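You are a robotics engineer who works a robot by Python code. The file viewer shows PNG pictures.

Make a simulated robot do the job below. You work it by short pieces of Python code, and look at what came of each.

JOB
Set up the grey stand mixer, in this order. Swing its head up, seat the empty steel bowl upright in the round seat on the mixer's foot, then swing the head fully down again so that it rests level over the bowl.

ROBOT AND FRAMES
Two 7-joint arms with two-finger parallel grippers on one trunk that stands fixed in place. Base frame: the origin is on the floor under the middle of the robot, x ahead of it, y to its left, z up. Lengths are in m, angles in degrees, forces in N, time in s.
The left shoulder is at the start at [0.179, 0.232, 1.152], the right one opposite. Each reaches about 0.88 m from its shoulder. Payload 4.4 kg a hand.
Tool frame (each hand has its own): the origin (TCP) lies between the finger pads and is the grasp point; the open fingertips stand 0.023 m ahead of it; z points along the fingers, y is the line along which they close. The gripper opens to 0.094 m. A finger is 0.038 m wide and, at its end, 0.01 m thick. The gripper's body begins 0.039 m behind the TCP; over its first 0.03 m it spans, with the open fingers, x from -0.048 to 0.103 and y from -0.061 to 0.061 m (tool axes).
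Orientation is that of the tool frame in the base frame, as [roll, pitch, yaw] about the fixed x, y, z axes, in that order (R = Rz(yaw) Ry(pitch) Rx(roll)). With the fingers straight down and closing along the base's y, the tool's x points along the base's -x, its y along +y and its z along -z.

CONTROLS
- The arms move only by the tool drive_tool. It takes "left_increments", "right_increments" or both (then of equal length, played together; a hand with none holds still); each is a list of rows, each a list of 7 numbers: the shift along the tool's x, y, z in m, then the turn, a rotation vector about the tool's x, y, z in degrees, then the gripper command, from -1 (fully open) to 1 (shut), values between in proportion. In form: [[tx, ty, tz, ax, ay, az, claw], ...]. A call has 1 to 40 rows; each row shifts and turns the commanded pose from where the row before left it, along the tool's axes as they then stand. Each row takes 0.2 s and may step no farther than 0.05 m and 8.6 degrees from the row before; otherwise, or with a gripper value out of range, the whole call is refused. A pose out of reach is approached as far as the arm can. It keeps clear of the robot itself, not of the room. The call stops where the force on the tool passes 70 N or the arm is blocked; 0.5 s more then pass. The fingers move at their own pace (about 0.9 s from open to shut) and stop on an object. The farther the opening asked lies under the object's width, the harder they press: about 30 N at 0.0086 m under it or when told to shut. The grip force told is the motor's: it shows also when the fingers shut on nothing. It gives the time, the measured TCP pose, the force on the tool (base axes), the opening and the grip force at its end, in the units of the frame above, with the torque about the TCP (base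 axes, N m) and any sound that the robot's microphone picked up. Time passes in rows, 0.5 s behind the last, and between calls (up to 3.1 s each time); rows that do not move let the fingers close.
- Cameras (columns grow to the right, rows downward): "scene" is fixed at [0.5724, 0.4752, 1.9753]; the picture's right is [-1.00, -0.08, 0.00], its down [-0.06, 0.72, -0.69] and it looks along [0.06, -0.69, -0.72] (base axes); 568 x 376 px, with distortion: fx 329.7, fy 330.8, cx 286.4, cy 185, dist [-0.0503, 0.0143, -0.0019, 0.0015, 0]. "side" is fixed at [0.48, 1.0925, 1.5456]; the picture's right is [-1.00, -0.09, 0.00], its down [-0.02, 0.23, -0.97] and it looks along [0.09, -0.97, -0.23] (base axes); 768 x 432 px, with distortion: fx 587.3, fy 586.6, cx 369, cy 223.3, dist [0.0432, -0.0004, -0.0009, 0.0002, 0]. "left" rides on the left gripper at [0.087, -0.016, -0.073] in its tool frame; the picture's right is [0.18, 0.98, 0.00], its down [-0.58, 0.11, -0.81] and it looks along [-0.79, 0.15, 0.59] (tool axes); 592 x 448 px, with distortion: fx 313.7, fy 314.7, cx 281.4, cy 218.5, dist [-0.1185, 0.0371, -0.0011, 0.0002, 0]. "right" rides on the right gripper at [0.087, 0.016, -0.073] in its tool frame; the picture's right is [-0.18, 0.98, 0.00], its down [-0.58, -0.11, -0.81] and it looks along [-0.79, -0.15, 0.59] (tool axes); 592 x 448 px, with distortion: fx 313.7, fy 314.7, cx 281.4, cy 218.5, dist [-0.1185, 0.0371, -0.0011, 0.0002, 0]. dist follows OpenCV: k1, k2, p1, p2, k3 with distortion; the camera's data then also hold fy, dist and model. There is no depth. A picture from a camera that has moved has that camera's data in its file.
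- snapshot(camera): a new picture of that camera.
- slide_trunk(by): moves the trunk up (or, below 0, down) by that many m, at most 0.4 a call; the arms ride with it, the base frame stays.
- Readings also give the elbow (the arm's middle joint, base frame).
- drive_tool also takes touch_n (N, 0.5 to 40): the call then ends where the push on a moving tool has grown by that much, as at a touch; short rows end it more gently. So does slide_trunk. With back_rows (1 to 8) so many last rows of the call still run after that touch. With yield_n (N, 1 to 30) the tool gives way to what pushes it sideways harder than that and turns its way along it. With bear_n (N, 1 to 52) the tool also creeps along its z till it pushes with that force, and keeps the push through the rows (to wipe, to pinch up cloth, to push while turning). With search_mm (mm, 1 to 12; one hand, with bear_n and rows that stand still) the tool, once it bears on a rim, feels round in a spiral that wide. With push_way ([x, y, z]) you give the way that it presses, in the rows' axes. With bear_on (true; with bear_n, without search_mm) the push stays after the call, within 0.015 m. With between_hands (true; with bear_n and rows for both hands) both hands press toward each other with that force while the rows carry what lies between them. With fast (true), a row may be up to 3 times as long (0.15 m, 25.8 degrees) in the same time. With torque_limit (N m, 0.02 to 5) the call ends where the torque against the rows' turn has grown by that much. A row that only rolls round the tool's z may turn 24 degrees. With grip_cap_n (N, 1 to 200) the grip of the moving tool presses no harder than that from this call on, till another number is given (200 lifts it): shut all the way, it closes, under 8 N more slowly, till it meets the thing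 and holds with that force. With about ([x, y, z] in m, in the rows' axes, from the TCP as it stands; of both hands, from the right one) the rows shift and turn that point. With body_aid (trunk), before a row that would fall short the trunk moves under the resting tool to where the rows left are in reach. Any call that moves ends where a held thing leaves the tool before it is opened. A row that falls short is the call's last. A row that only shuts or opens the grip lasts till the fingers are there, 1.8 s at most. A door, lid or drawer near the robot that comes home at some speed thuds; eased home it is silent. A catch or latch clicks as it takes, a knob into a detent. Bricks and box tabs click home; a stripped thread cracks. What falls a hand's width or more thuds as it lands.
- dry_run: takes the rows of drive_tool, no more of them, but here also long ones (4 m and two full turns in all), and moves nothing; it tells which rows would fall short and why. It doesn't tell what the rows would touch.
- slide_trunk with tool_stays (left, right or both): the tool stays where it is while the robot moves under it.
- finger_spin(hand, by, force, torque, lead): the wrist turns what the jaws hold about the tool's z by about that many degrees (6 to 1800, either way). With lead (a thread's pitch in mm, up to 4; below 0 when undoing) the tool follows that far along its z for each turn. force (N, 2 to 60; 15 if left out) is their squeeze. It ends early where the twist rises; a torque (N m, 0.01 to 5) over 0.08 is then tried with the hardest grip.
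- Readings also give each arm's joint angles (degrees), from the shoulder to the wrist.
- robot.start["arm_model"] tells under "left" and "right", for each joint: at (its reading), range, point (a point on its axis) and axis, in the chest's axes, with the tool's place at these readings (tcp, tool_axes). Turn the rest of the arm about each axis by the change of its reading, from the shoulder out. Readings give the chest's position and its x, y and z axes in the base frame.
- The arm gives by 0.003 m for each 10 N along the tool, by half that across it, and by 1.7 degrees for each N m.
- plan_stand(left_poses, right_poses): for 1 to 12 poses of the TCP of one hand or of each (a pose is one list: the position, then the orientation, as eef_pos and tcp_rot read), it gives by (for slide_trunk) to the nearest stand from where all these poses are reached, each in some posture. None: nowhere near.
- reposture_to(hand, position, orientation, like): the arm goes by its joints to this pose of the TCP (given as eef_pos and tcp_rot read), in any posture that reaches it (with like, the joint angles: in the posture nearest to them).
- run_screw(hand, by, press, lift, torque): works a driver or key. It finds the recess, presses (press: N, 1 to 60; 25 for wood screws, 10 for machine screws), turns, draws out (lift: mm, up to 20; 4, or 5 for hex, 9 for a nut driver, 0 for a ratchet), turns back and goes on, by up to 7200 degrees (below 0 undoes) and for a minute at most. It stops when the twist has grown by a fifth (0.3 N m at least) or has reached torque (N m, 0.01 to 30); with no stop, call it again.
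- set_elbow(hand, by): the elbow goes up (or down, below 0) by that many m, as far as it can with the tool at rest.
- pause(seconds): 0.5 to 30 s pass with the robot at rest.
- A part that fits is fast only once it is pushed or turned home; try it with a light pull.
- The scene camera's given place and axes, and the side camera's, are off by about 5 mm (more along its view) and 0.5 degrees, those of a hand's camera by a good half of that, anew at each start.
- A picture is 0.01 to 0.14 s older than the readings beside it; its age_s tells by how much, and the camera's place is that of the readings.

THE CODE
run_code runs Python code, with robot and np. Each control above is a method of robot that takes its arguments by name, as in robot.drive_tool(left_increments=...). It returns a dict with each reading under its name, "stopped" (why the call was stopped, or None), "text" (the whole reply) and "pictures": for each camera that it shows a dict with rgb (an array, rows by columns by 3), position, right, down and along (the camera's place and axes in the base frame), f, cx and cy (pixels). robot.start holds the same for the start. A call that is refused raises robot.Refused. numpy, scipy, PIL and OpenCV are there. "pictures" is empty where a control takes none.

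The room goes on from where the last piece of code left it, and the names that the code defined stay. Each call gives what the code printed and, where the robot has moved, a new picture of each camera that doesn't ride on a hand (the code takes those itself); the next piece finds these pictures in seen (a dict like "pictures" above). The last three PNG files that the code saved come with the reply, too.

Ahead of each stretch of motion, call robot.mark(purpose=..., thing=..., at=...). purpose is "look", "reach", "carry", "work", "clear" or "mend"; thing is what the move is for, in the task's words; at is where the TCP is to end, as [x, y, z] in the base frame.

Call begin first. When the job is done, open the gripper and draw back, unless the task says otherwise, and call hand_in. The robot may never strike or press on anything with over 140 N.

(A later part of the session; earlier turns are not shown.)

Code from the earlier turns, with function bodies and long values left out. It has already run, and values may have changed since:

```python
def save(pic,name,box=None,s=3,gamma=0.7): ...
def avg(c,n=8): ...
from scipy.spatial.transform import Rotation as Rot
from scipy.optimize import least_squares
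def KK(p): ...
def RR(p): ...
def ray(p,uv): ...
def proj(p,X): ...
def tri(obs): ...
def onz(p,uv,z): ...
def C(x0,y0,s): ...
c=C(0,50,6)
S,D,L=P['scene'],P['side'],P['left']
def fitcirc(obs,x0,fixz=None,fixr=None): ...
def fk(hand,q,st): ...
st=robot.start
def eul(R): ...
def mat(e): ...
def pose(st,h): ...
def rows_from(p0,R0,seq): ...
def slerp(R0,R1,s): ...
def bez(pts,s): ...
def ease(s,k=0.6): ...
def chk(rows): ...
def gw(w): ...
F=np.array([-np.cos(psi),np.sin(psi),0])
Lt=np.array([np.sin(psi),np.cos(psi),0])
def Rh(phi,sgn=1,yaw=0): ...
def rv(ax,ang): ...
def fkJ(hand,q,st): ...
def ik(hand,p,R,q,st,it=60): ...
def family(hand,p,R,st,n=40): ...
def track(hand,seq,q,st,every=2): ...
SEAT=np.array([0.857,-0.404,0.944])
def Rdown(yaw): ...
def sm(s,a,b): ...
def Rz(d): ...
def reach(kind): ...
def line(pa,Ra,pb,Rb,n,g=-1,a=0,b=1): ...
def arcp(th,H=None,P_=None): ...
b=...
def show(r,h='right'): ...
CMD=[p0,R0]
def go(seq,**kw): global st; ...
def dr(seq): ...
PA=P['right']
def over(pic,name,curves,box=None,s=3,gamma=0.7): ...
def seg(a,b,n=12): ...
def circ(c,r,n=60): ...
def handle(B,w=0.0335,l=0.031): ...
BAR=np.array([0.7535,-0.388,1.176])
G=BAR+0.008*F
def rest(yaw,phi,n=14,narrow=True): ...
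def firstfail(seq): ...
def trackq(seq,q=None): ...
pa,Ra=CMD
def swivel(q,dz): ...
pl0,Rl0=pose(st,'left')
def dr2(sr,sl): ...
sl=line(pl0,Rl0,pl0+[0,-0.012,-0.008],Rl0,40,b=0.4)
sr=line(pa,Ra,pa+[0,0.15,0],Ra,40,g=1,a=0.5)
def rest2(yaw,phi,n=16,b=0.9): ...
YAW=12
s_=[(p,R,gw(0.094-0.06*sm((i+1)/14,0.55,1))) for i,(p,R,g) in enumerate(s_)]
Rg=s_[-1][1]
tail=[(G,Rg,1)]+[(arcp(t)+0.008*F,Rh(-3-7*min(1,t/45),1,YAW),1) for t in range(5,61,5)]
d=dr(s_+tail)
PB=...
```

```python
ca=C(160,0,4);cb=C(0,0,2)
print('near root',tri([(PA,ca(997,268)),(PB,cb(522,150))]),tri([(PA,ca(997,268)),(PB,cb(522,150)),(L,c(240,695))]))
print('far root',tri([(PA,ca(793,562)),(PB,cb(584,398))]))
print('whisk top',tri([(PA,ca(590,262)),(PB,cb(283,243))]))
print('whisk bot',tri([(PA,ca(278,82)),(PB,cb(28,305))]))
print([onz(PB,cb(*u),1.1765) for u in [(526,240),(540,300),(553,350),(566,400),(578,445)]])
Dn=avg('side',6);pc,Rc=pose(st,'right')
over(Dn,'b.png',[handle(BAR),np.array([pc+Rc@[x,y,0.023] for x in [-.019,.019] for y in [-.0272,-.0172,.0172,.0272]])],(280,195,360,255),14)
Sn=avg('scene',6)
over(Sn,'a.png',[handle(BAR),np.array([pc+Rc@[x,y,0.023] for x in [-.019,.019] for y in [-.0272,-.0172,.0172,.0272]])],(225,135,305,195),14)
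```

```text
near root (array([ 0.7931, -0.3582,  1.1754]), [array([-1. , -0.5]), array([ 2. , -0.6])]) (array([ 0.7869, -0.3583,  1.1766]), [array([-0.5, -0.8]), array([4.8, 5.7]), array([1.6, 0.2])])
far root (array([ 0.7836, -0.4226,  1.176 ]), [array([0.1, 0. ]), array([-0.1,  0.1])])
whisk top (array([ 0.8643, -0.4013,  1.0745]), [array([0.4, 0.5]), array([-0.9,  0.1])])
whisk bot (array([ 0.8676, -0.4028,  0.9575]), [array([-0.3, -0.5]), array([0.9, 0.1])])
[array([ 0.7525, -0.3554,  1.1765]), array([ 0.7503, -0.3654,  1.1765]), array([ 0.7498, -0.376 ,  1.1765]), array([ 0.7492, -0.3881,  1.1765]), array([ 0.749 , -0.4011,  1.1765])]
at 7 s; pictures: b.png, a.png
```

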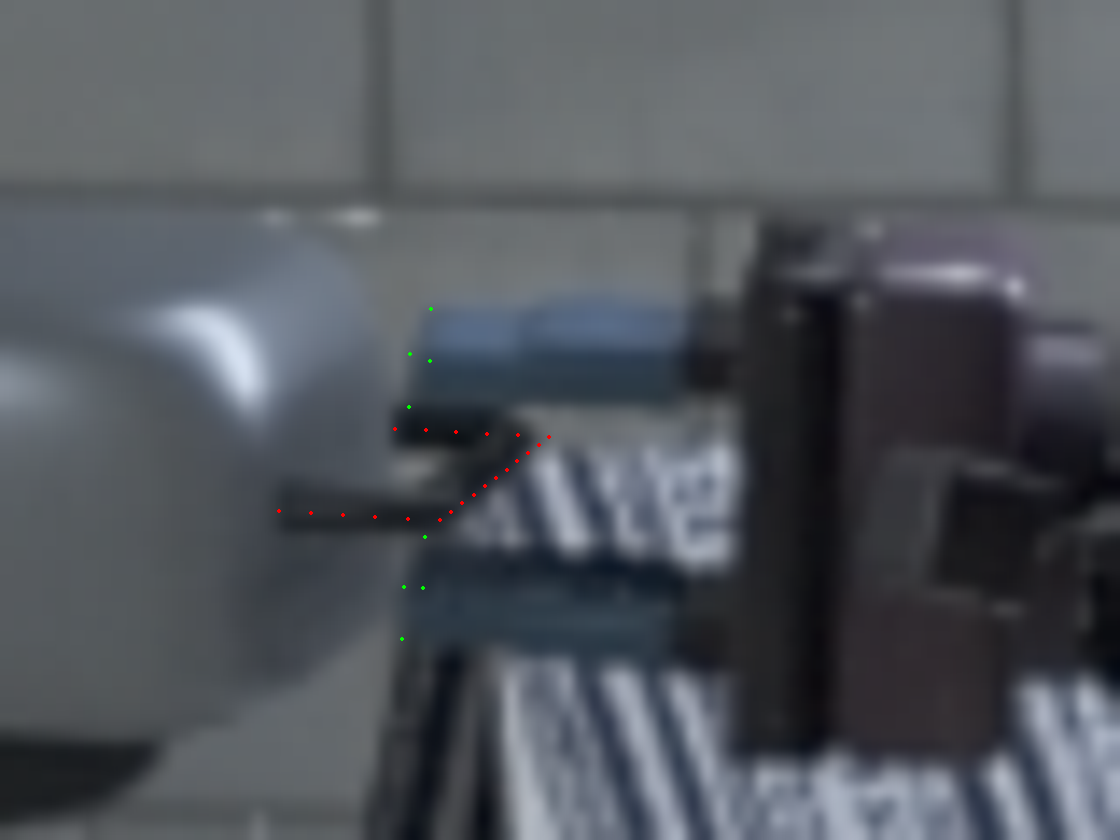

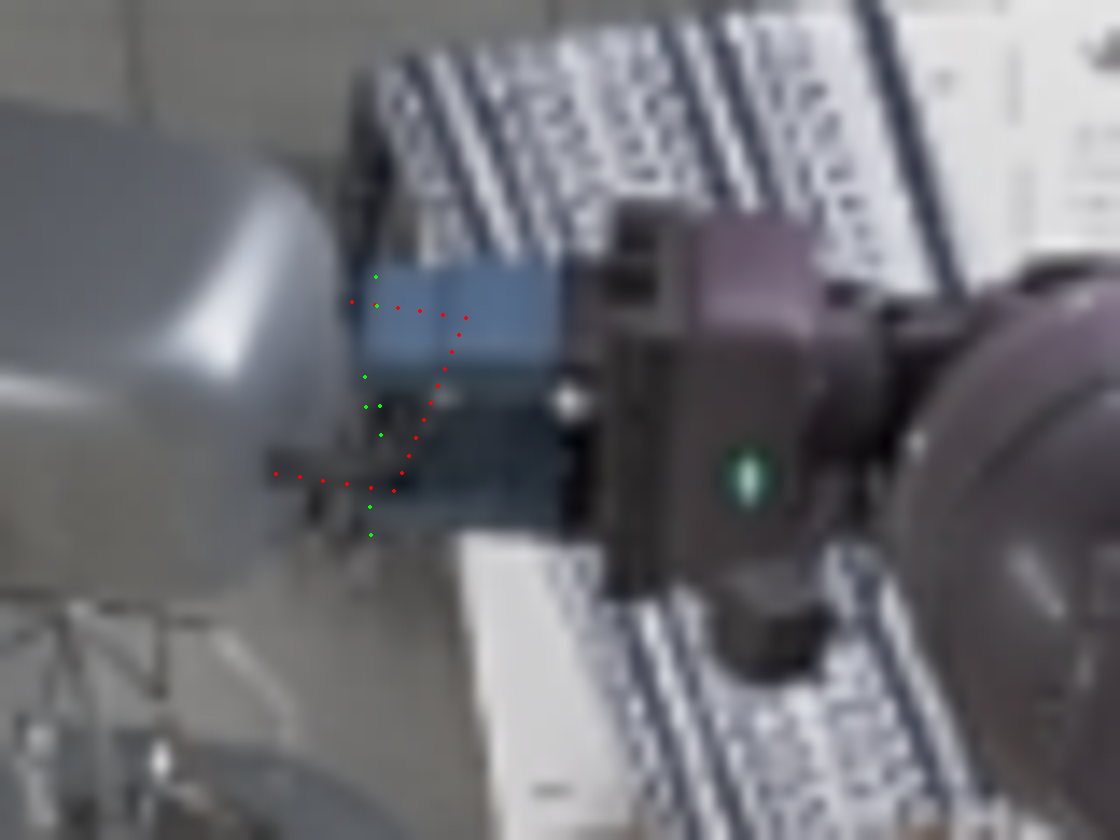

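```python
BAR=np.array([0.754,-0.387,1.1765]);OFF=0.005
G=BAR+OFF*F
robot.mark(purpose='reach',thing="the stand mixer's head handle",at=list(map(float,G)))
r=go([(G,Rg,gw(0.02)),(G,Rg,1)],grip_cap_n=20)
HINGE=BAR-0.28*F;HINGE[2]=1.15
def Rarc(phi): return Rot.from_rotvec(Lt*np.radians(phi+3)).as_matrix()@Rg
if 0.004<r['right_grip_width']<0.014:
    robot.mark(purpose='work',thing="the stand mixer's head, swung up",at=list(map(float,arcp(55))))
    s_=[(arcp(t)+OFF*F,Rg,1) for t in np.arange(1,12.1,1)]
    print(dr(s_))
    r=go(s_,touch_n=32)
PC=avg('right',4);save(PC,'r.png',None,2)
D1=avg('side',8);S1=avg('scene',8);save(D1,'b.png',(185,175,335,325),8)
```

```text
t 8.4 stop None pos [0.7482, -0.3861, 1.1773] rot [87.3, 0.4, 94.5] F [0.8, -0.8, 0.3] T [-0.15, -0.01, 0.03] w 0.0097 18.1 
   q [149.5, 7.0, 132.3, 115.9, -14.4, -84.3, -28.0] elb [0.4909, -0.0993, 1.3168] chest [0.1399, -0.0013, 1.1244] {"right joints allow a turn about the tool's z of": [220.0, 0.0]}
right hand would fall short: row 10, 11, 12 (row 10: the arm would meet the robot's body; short by 0.005 m and 0.0 degrees; another posture of the arm reaches the last pose; with body_aid the robot looks for a place from which the
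t 10.8 stop None pos [0.7565, -0.3876, 1.2181] rot [87.5, 0.2, 94.7] F [-1.9, 1.6, -12.8] T [-0.22, 0.13, 0.03] w 0.0097 18.3 
   q [152.8, 7.2, 129.6, 113.5, -18.8, -80.6, -24.6] elb [0.4773, -0.0976, 1.3362] chest [0.1407, -0.0015, 1.1244] {'right hand out of reach, approached as far as the arm can': "row 10 (row 10: the arm would meet the robot's body; short by 0.005 m and 0.0 degrees)", "right joints allow a turn about the tool's z of": [0.0, 0.0]}
at 11 s; pictures: scene, side, r.png, b.png
```

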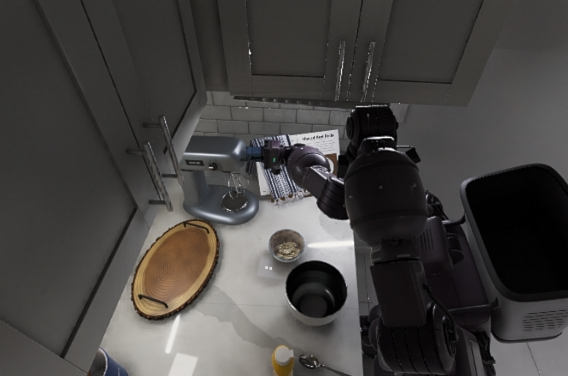

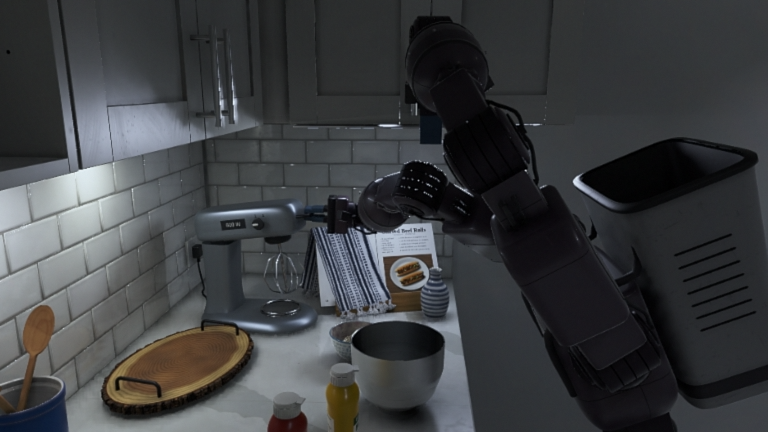

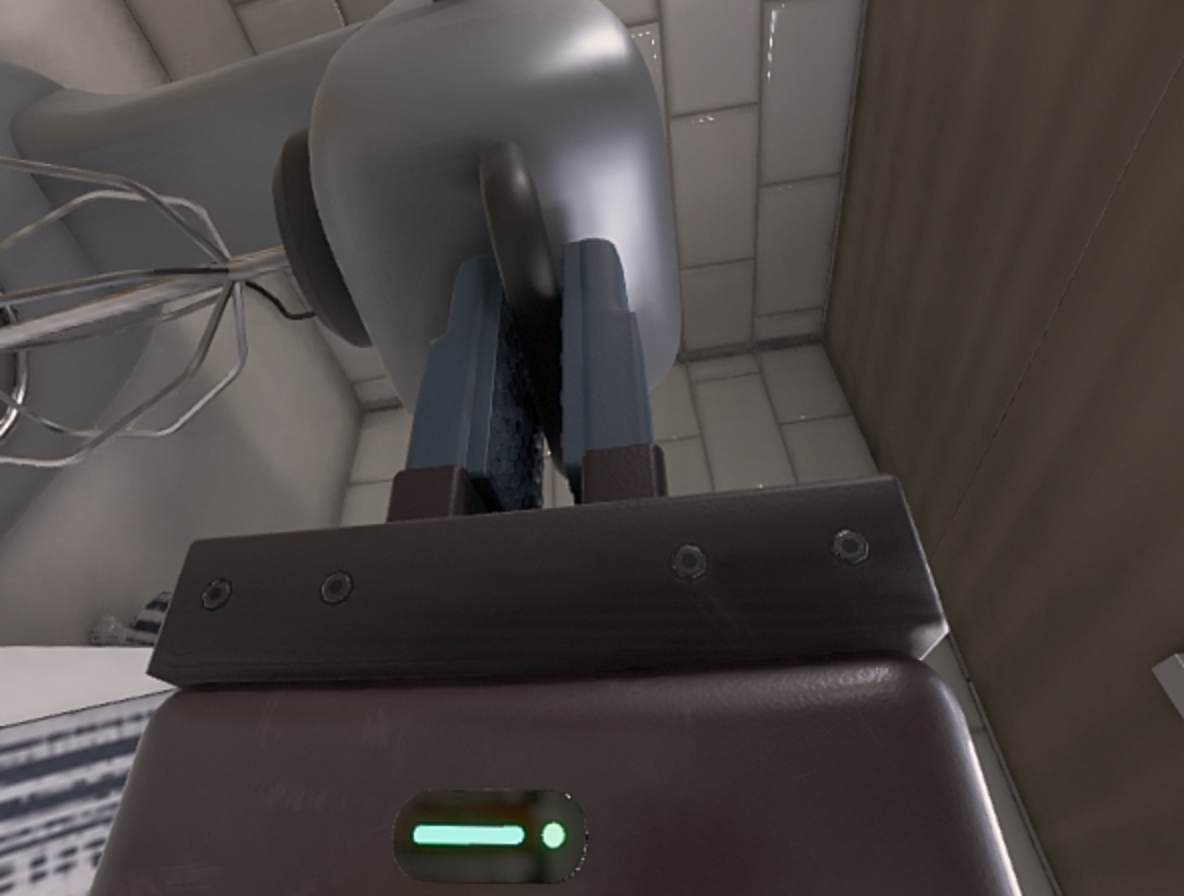

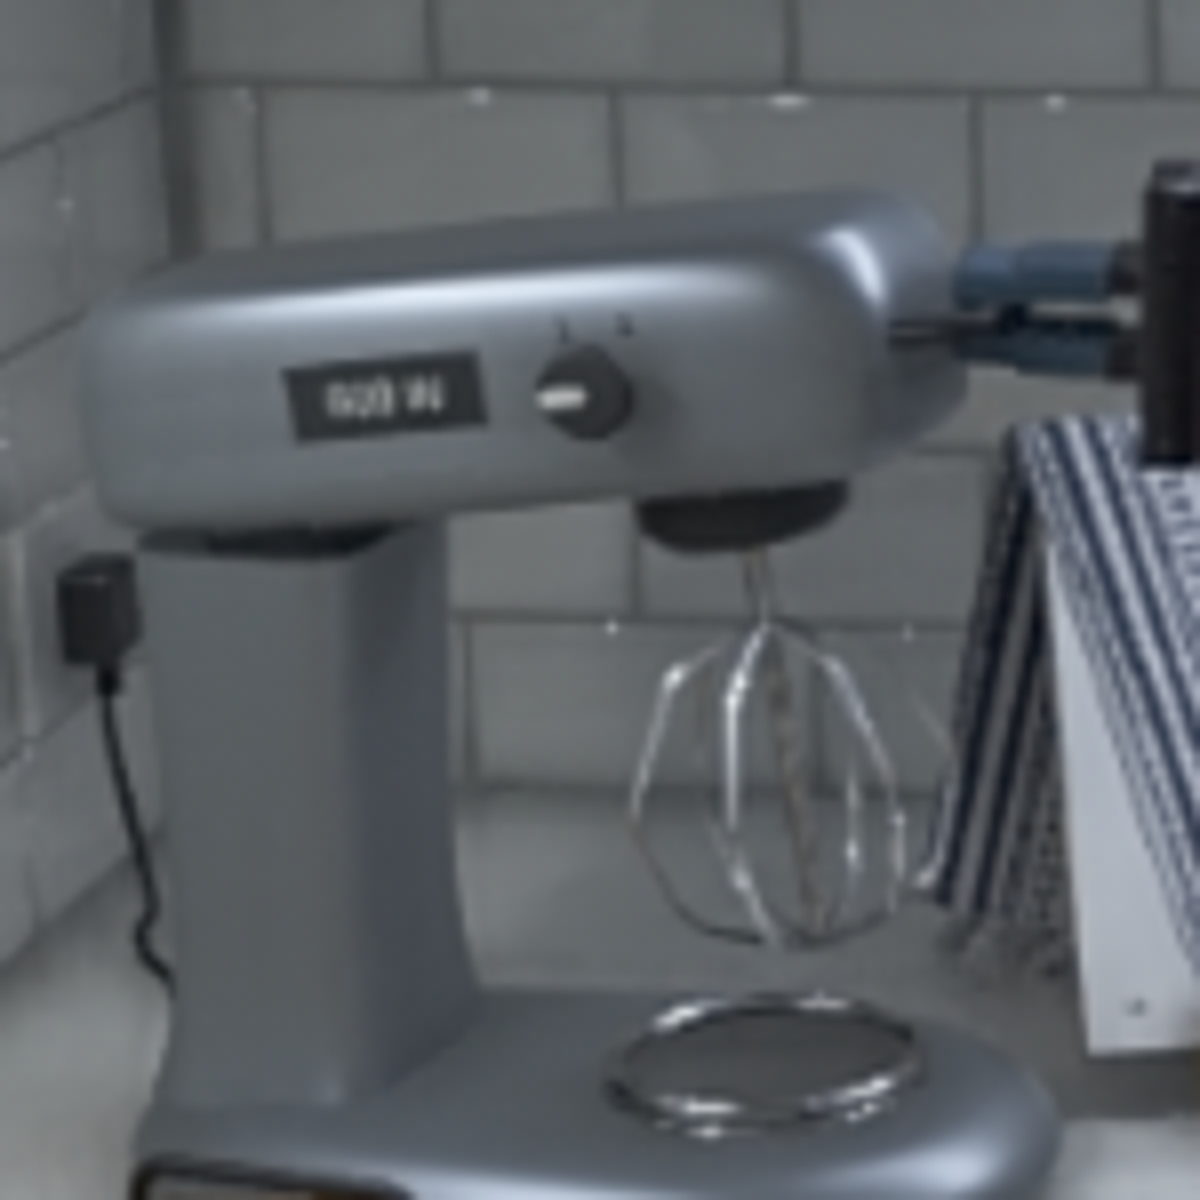

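```python
CMD[:]=pose(st,'right')
def onplane(p,uv,lat):
    o,d=ray(p,uv);q=SEAT+lat*Lt;X=o+d*((q-o)@Lt)/(d@Lt);return np.array([(X-SEAT)@F,X[2]])
b4=C(185,175,8)
feat0=[((308,240),.058),((507,250),.058),((510,327),.058),((313,315),.058),((585,313),.077),((920,290),.0335),((657,243),.058),((595,242),.058),((755,538),0)]
feat1=[(281,371),(478,350),(490,423),(298,444),(561,398),(890,333),(625,322),(560,328),(765,620)]
A0=np.array([onplane(D,b(*u),l) for u,l in feat0]);A1=np.array([onplane(D,b4(*u),l[1]) for u,l in zip(feat1,feat0)])
def rot2(t): return np.array([[np.cos(t),-np.sin(t)],[np.sin(t),np.cos(t)]])
def hingefit(A0,A1):
    s=least_squares(lambda x:((A0-x[:2])@rot2(x[2]).T+x[:2]-A1).ravel(),[-.18,1.15,.15]);return s.x[:2],np.degrees(s.x[2]),np.abs(s.fun).max()
print(A0);print(hingefit(A0,A1));print('bar',(BAR-SEAT)@F,'tcp move',(CMD[0]-[0.7482,-0.3861,1.1773])@F,CMD[0][2]-1.1773)
print('column top rear/front',onplane(D,b(138,385),.04),onplane(D,b(350,402),.045),'head rear',onplane(D,b(100,250),.045),'top',onplane(D,b(500,108),-.04))
for dz in [0.04,0.06,0.08]:
    q=swivel(st['right_joint angles'],dz);print(dz,q.round(0))
for yaw2 in [0,2,4,6]:
  for phi2 in [-3,-10,-16]:
    s_=[(arcp(t)+OFF*F,Rz(yaw2*min(1,(t-9)/12))@Rarc(-3+(phi2+3)*min(1,(t-9)/20)),1) for t in np.arange(12,61,3)]
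    print(yaw2,phi2,dr(s_)[:100])
```

```text
Traceback (most recent call last):
  File "code27", line 8, in <module>
    A0=np.array([onplane(D,b(*u),l) for u,l in feat0]);A1=np.array([onplane(D,b4(*u),l[1]) for u,l in zip(feat1,feat0)])
                           ~^^^^
TypeError: 'float' object is not callable
at 11 s; pictures: none, as the robot has not moved
```

```python
b=C(185,195,8)
A0=np.array([onplane(D,b(*u),l) for u,l in feat0]);A1=np.array([onplane(D,b4(*u),l[1]) for u,l in zip(feat1,feat0)])
def rot2(t): return np.array([[np.cos(t),-np.sin(t)],[np.sin(t),np.cos(t)]])
def hingefit(A0,A1):
    s=least_squares(lambda x:((A0-x[:2])@rot2(x[2]).T+x[:2]-A1).ravel(),[-.18,1.15,.15]);return s.x[:2],np.degrees(s.x[2]),np.abs(s.fun).max()
print(A0);print(hingefit(A0,A1));print('bar',(BAR-SEAT)@F,'tcp move',(CMD[0]-[0.7482,-0.3861,1.1773])@F,CMD[0][2]-1.1773)
print('column top rear/front',onplane(D,b(138,385),.04),onplane(D,b(350,402),.045),'head rear',onplane(D,b(100,250),.045),'top',onplane(D,b(500,108),-.04))
for dz in [0.04,0.06,0.08]:
    q=swivel(st['right_joint angles'],dz);print(dz,q.round(0))
for yaw2 in [0,2,4,6]:
  for phi2 in [-3,-10,-16]:
    s_=[(arcp(t)+OFF*F,Rz(yaw2*min(1,(t-9)/12))@Rarc(-3+(phi2+3)*min(1,(t-9)/20)),1) for t in np.arange(12,61,3)]
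    print(yaw2,phi2,dr(s_)[:100])
```

```text
[[-0.1279  1.1879]
 [-0.0584  1.1883]
 [-0.0587  1.1625]
 [-0.1277  1.1627]
 [-0.0241  1.1739]
 [ 0.073   1.1762]
 [-0.0067  1.1933]
 [-0.0279  1.1925]
 [-0.0001  1.0774]]
(array([-0.2047,  1.1307]), np.float64(7.891923575170864), np.float64(0.0013615869940213354))
bar 0.10434355928027986 tcp move -0.008425473569473454 0.04079999999999995
column top rear/front [-0.2019  1.1297] [-0.1229  1.1299] head rear [-0.2096  1.1772] top [-0.1033  1.2131]
0.04 [159.  13. 137. 113. -22. -77. -33.]
0.06 [162.  17. 140. 113. -24. -75. -38.]
0.08 [165.  21. 145. 113. -26. -73. -44.]
0 -3 right hand would fall short: row 1, 2, 3, 4, 5, 6, 7, 8 (row 1: the arm would meet the robot's body;
0 -10 right hand would fall short: row 1, 2, 3, 4, 5 (row 1: the arm would meet the robot's body; short by
0 -16 right hand would fall short: row 1, 2 (row 1: the arm would meet the robot's body; short by 0.017 m 
2 -3 right hand would fall short: row 1, 2, 3, 4, 5, 6, 7 (row 1: the arm would meet the robot's body; sh
2 -10 right hand would fall short: row 1, 2 (row 1: the arm would meet the robot's body; short by 0.016 m 
2 -16 right hand would fall short: row 1 (row 1: the arm would meet the robot's body; short by 0.016 m and
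4 -3 right hand would fall short: row 1, 2 (row 1: the arm would meet the robot's body; short by 0.016 m 
4 -10 right hand would fall short: row 1 (row 1: the arm would meet the robot's body; short by 0.015 m and
4 -16 every row is in reach
6 -3 right hand would fall short: row 1 (row 1: the arm would meet the robot's body; short by 0.015 m and
6 -10 every row is in reach
6 -16 every row is in reach
at 11 s; pictures: scene, side
```

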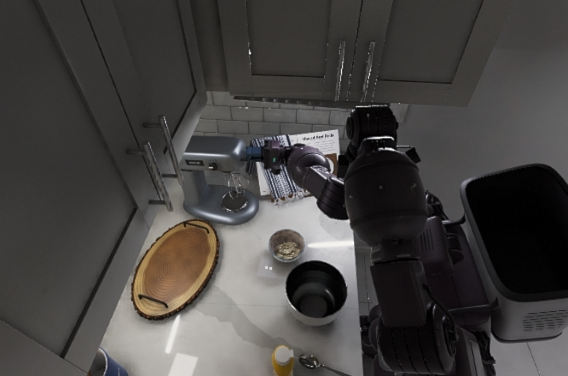

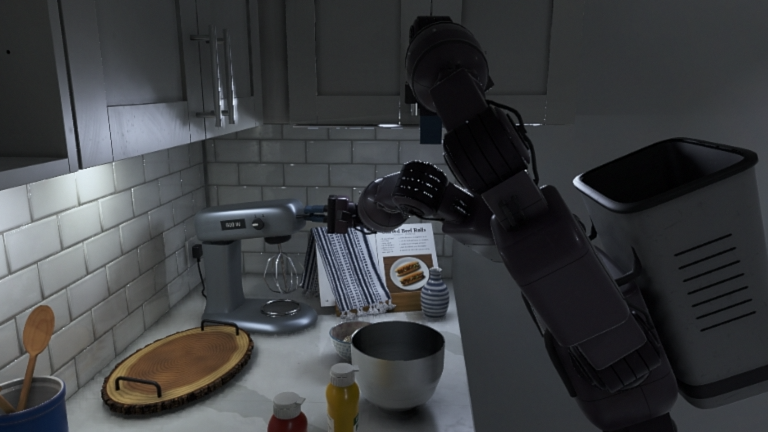

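```python
HINGE=BAR-0.3075*F;HINGE[2]=1.130
pc,Rc=CMD;th0=7.9
barT=Rc.T@(arcp(th0)-pc);print('bar in tool',barT)
def hp(t,dphi,dyaw):
    R=Rot.from_rotvec(Lt*np.radians(dphi)).as_matrix()@Rc@Rot.from_euler('y',dyaw,degrees=True).as_matrix()
    return (arcp(t)-R@barT,R,1)
ths=[9,10.5,12.5,15,18,21,24,27,30,33,36,38.5,40]
for yaw2 in [0,2,4]:
  for span in [12,18]:
    s_=[hp(t,-17*np.sin(np.pi/2*min(1,(t-th0)/span/1.5)),yaw2*min(1,(t-th0)/8)) for t in ths]
    print(yaw2,span,dr(s_)[:100])
track('right',s_+[hp(t,-17,4) for t in (45,50,55,60)],st['right_joint angles'],st,2)
for t in (40,45,50,55,60):
    p,R,_=hp(t,-17,0);print(t,p,'top',(p+R@[0,0.048,-0.039])[2],'finger',(p+R@[0,0.015,0.023])[2])
```

```text
bar in tool [-0.0012 -0.0001  0.0067]
0 12 every row is in reach
0 18 every row is in reach
2 12 every row is in reach
2 18 every row is in reach
4 12 every row is in reach
4 18 every row is in reach
1 True [153.   8. 129. 112. -18. -82. -25.] elb [ 0.48 -0.1   1.34] wr [ 0.6  -0.41  1.22]
3 True [153.   9. 129. 109. -16. -84. -26.] elb [ 0.48 -0.11  1.34] wr [ 0.61 -0.41  1.23]
5 True [153.  11. 128. 105. -13. -83. -27.] elb [ 0.48 -0.12  1.35] wr [ 0.63 -0.42  1.24]
7 True [153.  12. 128. 100. -12. -81. -27.] elb [ 0.48 -0.13  1.35] wr [ 0.65 -0.42  1.26]
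9 True [153.  13. 127.  94. -11. -77. -26.] elb [ 0.48 -0.14  1.35] wr [ 0.67 -0.42  1.28]
11 True [153.  15. 126.  88. -12. -73. -24.] elb [ 0.49 -0.15  1.35] wr [ 0.69 -0.43  1.3 ]
13 True [152.  18. 126.  79. -13. -67. -22.] elb [ 0.49 -0.17  1.35] wr [ 0.72 -0.43  1.33]
15 True [148.  23. 125.  63. -15. -58. -19.] elb [ 0.51 -0.2   1.34] wr [ 0.76 -0.43  1.35]
16 True [146.  26. 125.  53. -16. -52. -16.] elb [ 0.51 -0.23  1.33] wr [ 0.79 -0.44  1.37]
40 [ 0.8486 -0.3999  1.3611] top 1.3935845180406015 finger 1.382754769932675
45 [ 0.8695 -0.4027  1.3781] top 1.4106220619969958 finger 1.3997923138890693
50 [ 0.8918 -0.4057  1.3933] top 1.425754551566468 finger 1.4149248034585415
55 [ 0.9154 -0.4088  1.4064] top 1.4388668193661467 finger 1.4280370712582202
60 [ 0.9399 -0.4121  1.4174] top 1.4498590731206729 finger 1.4390293250127464
at 11 s; pictures: scene, side
```

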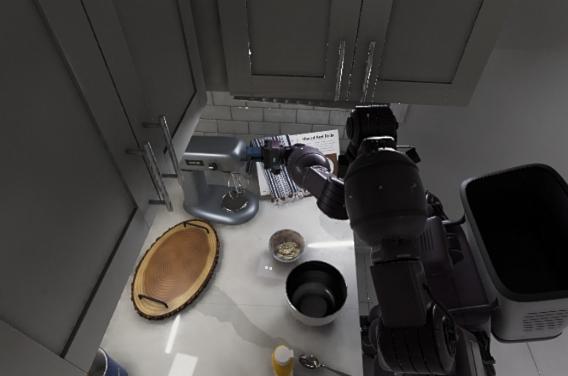

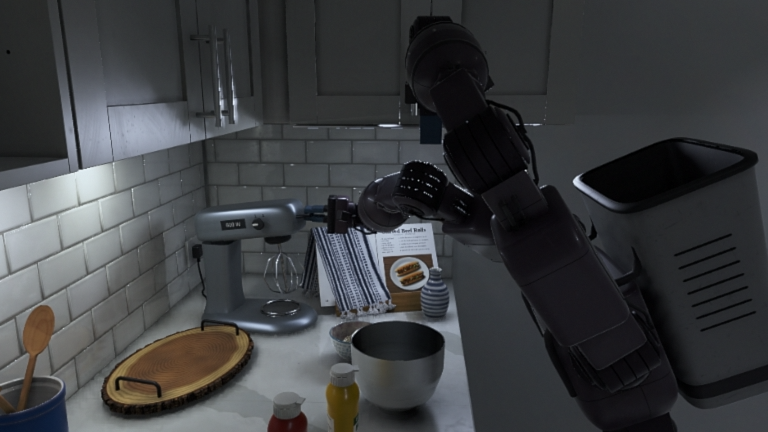

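```python
ths=[9,10.5,12.5,15,18,21,24,27,30,33,35.5,37,38]
dphi=lambda t:-17*np.sin(np.pi/2*min(1,(t-th0)/27))
s_=[hp(t,dphi(t),0) for t in ths]
d=dr(s_);print(d)
if d.startswith('every'):
    robot.mark(purpose='work',thing="the stand mixer's head, swung up",at=list(map(float,hp(52,-17,0)[0])))
    r=go(s_);print(s_[-1][0])
PC=avg('right',4);save(PC,'r.png',None,2)
D1=avg('side',8);S1=avg('scene',8);save(D1,'b.png',(170,100,370,340),5)
```

```text
every row is in reach
t 11.5 stop None pos [0.7565, -0.3869, 1.2212] rot [86.8, 0.4, 94.7] F [-1.6, 1.6, -13.2] T [-0.15, 0.16, -0.02] w 0.0097 18.3 
   q [152.8, 7.2, 129.6, 113.4, -18.2, -80.9, -24.9] elb [0.4773, -0.0976, 1.3362] chest [0.1406, -0.0016, 1.1244] {'right hand out of reach, approached as far as the arm can': "row 1 (row 1: the arm would meet the robot's body; short by 0.004 m and 1.0 degrees)", "right joints allow a turn about the tool's z of": [0.0, 0.0]}
[ 0.8406 -0.3988  1.3538]
at 11 s; pictures: scene, side, r.png, b.png
```

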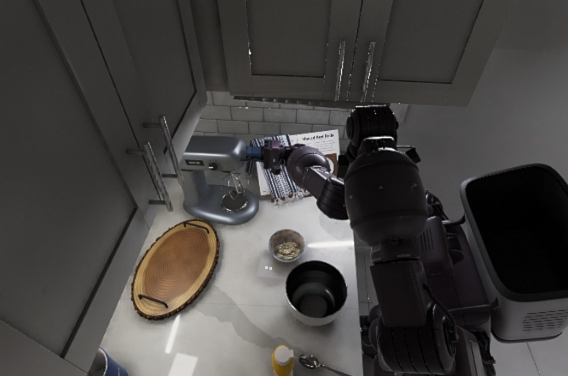

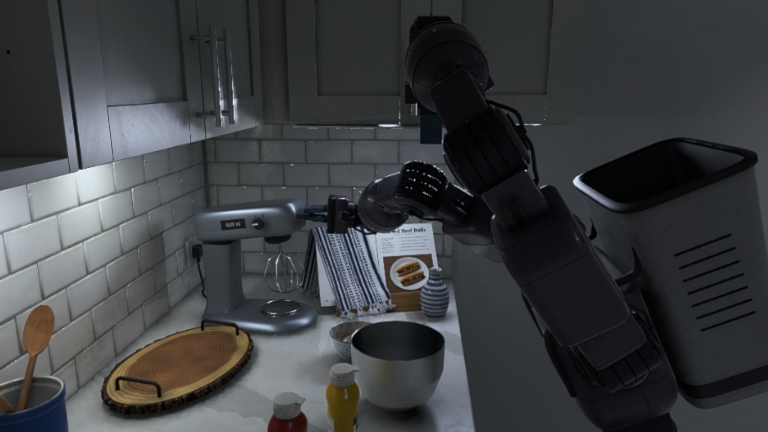

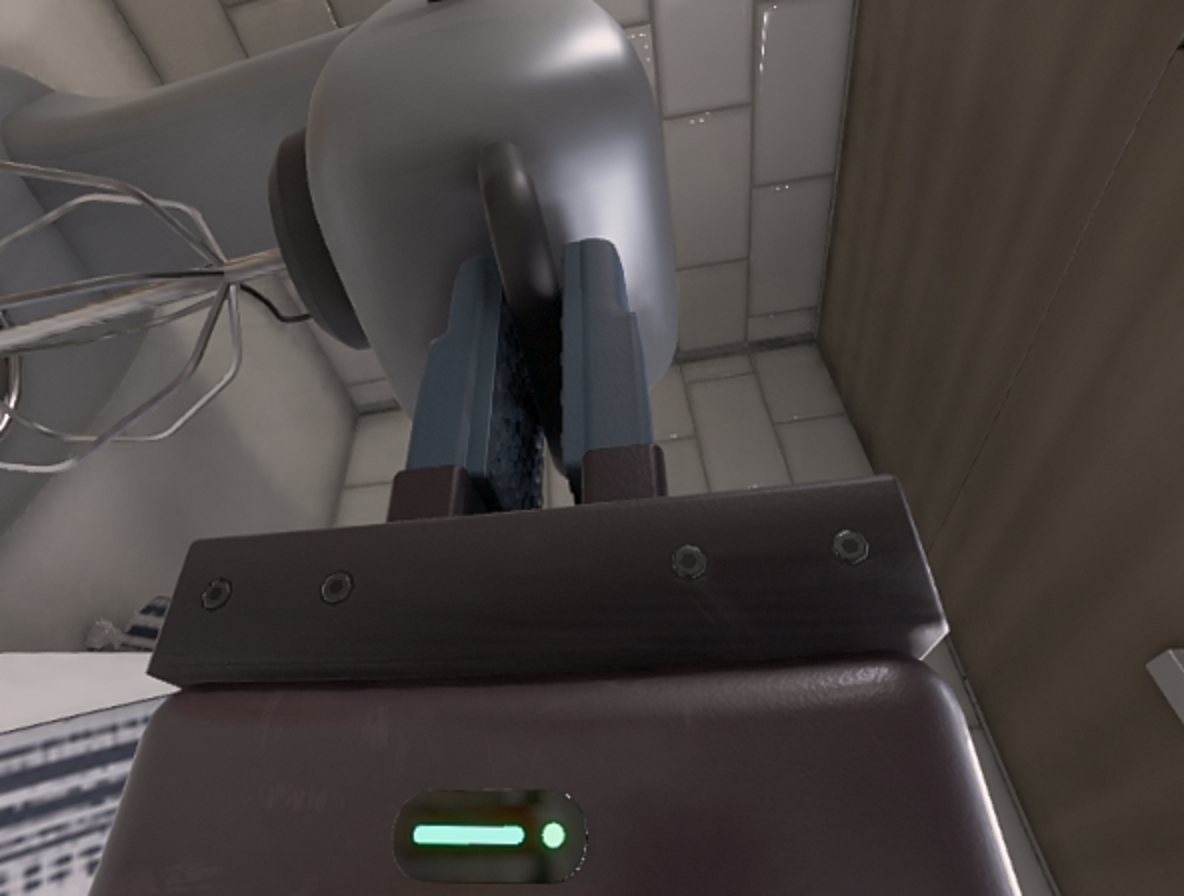

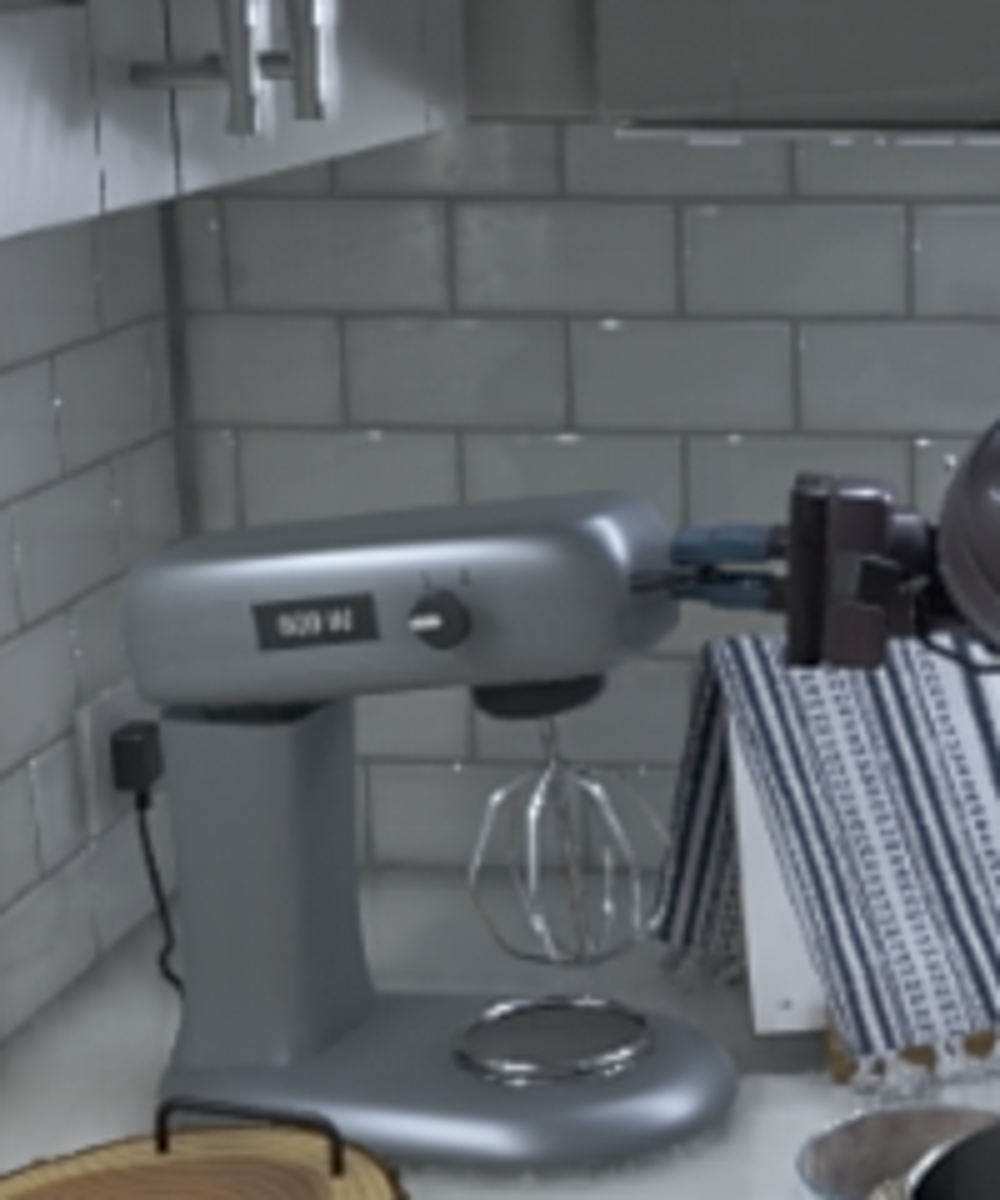

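```python
def go(seq,**kw):
    global st
    rows=rows_from(CMD[0],CMD[1],seq)
    r=robot.drive_tool(right_increments=rows,**kw);st={**st,**r};show(r)
    if r['stopped'] or any(k in kw for k in ['yield_n','bear_n']) or any('out of reach' in k for k in r): CMD[:]=pose(r,'right')
    else: CMD[:]=seq[-1][:2]
    return r
r=robot.set_elbow(hand='right',by=0.035);st={**st,**r};show(r)
CMD[:]=pose(st,'right');pc,Rc=CMD
bp=pc+Rc@barT-HINGE;th0=np.degrees(np.arctan2(bp[2],bp@F)-np.arctan2((BAR-HINGE)[2],(BAR-HINGE)@F));barT=Rc.T@(arcp(th0)-pc);print(th0,barT)
ths=[10,12.5,15,18,21,24,27,30,33,35.5,37,38]
dphi=lambda t:-16.5*np.sin(np.pi/2*min(1,(t-th0)/29))
s_=[hp(t,dphi(t),0) for t in ths]
d=dr(s_);print(d)
if d.startswith('every') and st['right_joint angles'][1]>10:
    r=go(s_);print(s_[-1][0])
PC=avg('right',4);save(PC,'r.png',None,2)
D1=avg('side',8);S1=avg('scene',8);save(D1,'b.png',(170,100,370,340),5)
```

```text
t 11.9 stop None pos [0.7566, -0.3869, 1.2214] rot [86.8, 0.4, 94.7] F [-0.9, 2.2, -13.2] T [-0.1, 0.2, -0.03] w 0.0097 18.4 
   q [152.8, 7.2, 129.6, 113.3, -18.2, -80.8, -24.8] elb [0.4773, -0.0976, 1.3362] chest [0.1406, -0.0016, 1.1244] {'right hand out of reach, approached as far as the arm can': 'row 1'}
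8.496324804637098 [-0.0021 -0.0004  0.0074]
right hand would fall short: row 1 (row 1: the arm would meet the robot's body; short by 0.007 m and 1.0 degrees; another posture of the arm reaches the last pose; with body_aid the robot looks for a place from which the rows are
at 12 s; pictures: scene, side, r.png, b.png
```

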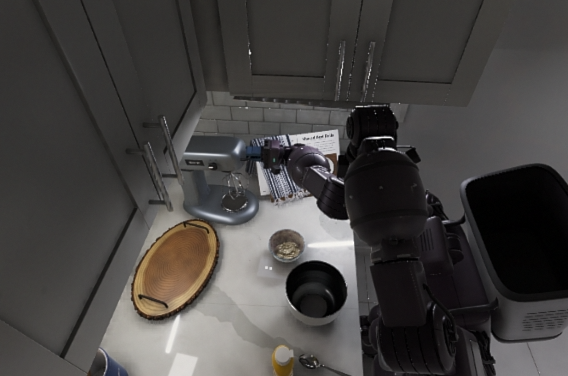

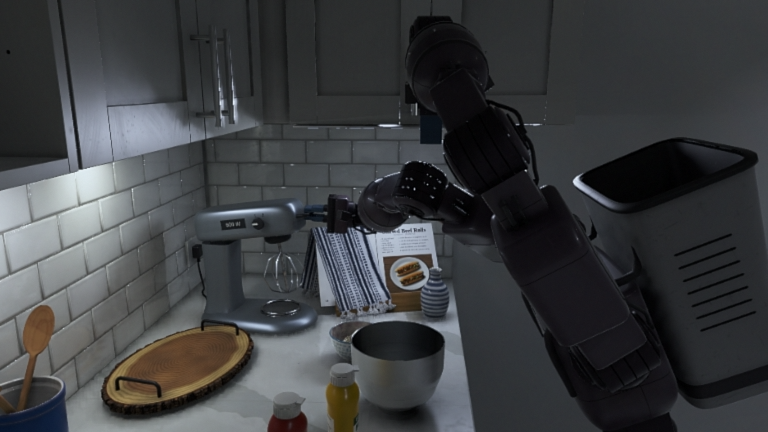

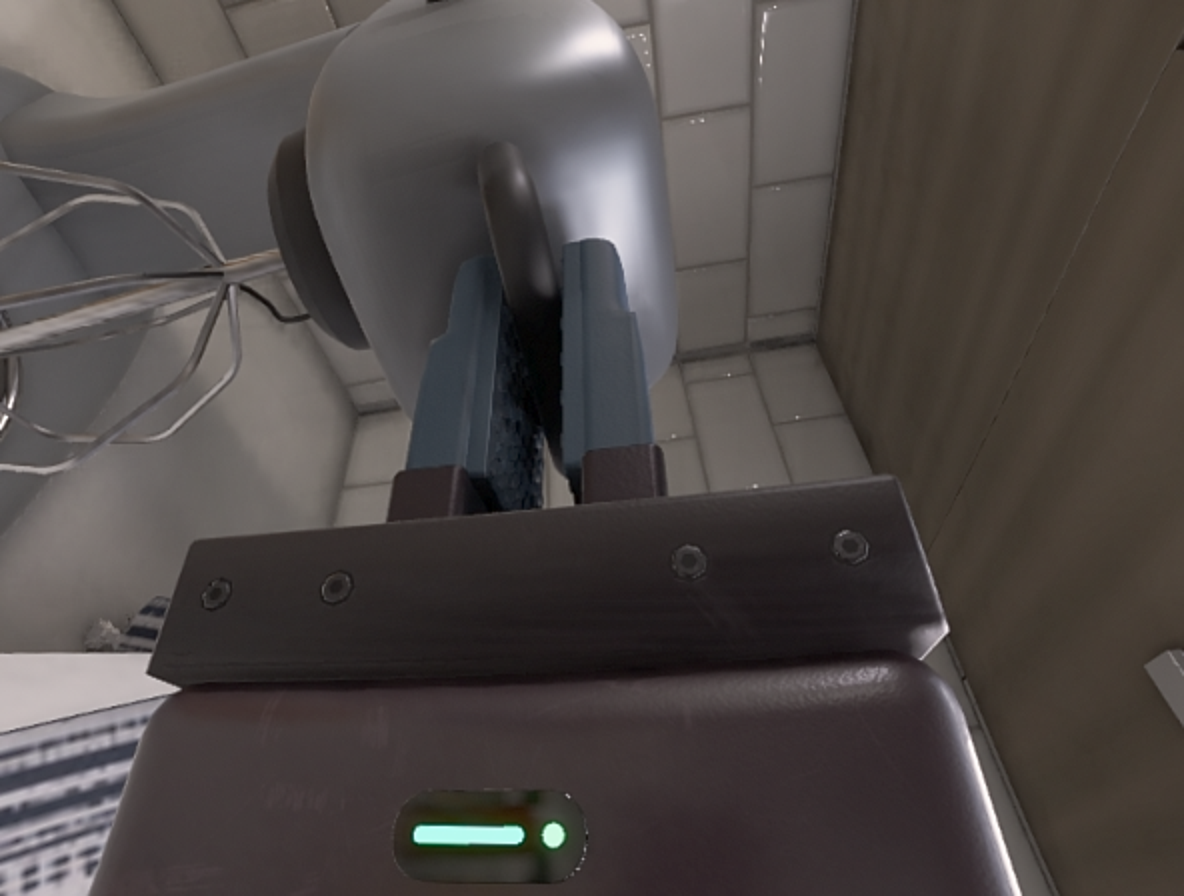

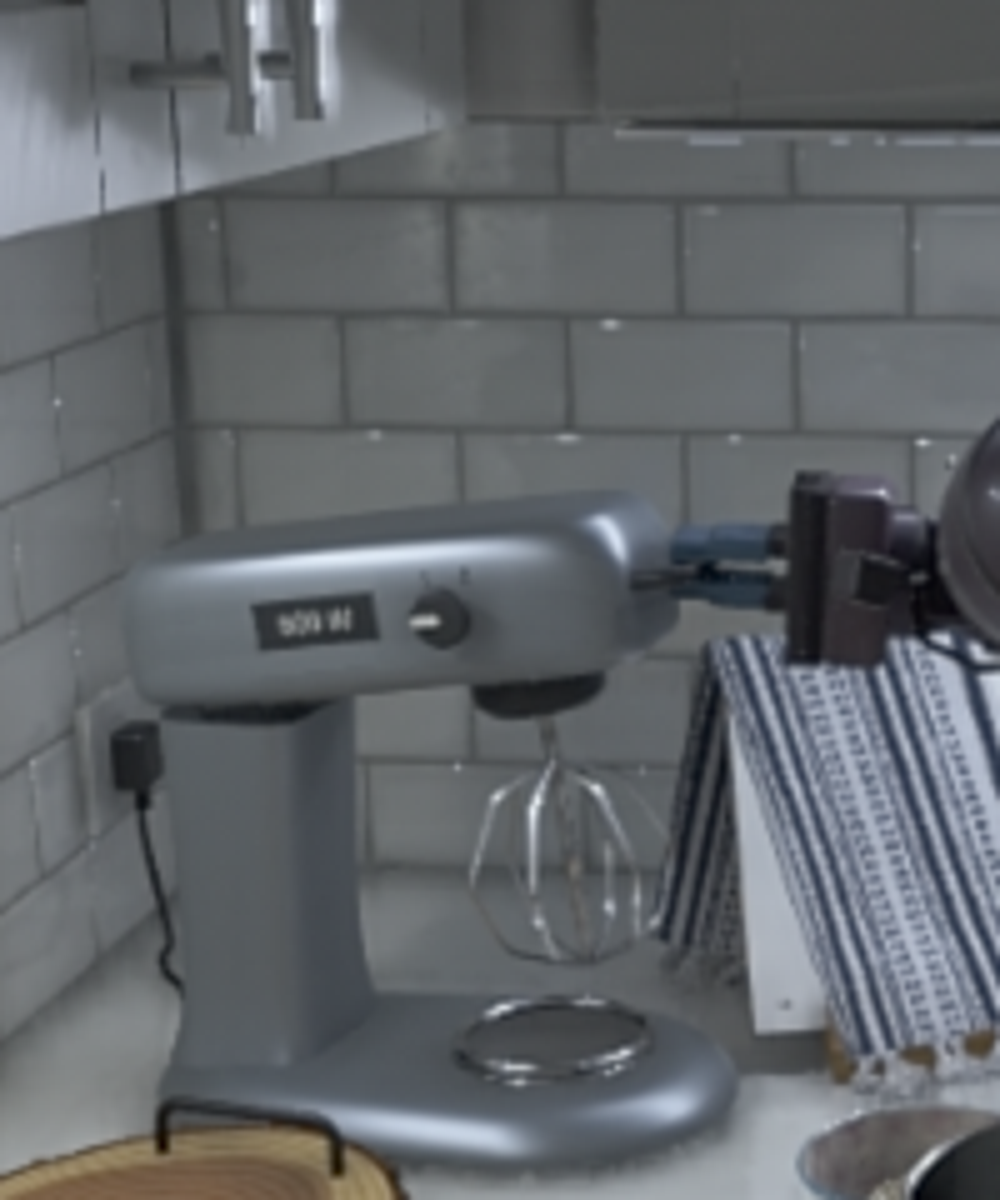

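```python
print(r['text'][-600:])
ths=[9,10.5,12.5,15,18,21,24,27,30,33,35.5,37,38]
ph=[-3,-6,-9,-11.5,-13.5,-15,-16,-16.5,-16.5,-16.5,-16.5,-16.5,-16.5]
yw=[0.7,1.4,2]+[2]*10
s_=[hp(t,p_,y_) for t,p_,y_ in zip(ths,ph,yw)]
ds=[dr([(p+[0,m,0],R,g) for p,R,g in s_]) for m in (0,0.003,0.006)];print(ds)
if all(d.startswith('every') for d in ds[:2]):
    r=go(s_);print(s_[-1][0])
PC=avg('right',4);save(PC,'r.png',None,2)
D1=avg('side',8);S1=avg('scene',8);save(D1,'b.png',(170,100,370,340),5)
```

```text
-37.2, 115.2, -99.8]
left_elbow: [0.3878, 0.2892, 1.4577]
right_eef_pos: [0.7566, -0.3869, 1.2214]
right_tcp_rot: [86.8, 0.4, 94.7]
right_force: [-0.9, 2.2, -13.2]
right_wrist_torque: [-0.1, 0.2, -0.03]
right_grip_width: 0.0097
right_finger_force: 18.4
right_joint angles: [152.8, 7.2, 129.6, 113.3, -18.2, -80.8, -24.8]
right_elbow: [0.4773, -0.0976, 1.3362]
right hand out of reach, approached as far as the arm can: row 1
trunk travel left (down, up): [-0.133, 0.256]
chest position: [0.1406, -0.0016, 1.1244]
chest axes: [[0.9075, 0.0001, -0.4201], [0.0, 1.0, 0.0003], [0.4201, -0.0003, 0.9075]]
['every row is in reach', 'every row is in reach', "right hand would fall short: row 1 (row 1: the arm would meet the robot's body; short by 0.006 m and 3.0 degrees; another posture of the arm reaches the last pose; with body_aid the robot looks for a place from which the rows are "]
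t 15.0 stop None pos [0.8389, -0.3978, 1.3543] rot [70.7, 3.8, 96.0] F [-2.9, 1.6, -7.6] T [0.3, 0.07, -0.03] w 0.0097 19.5 
   q [149.1, 11.5, 120.7, 89.0, -7.2, -72.1, -18.9] elb [0.497, -0.1294, 1.3309] chest [0.1404, -0.0015, 1.124] {"right joints allow a turn about the tool's z of": [210.0, 0.0]}
[ 0.8397 -0.3983  1.3538]
at 15 s; pictures: scene, side, r.png, b.png
```

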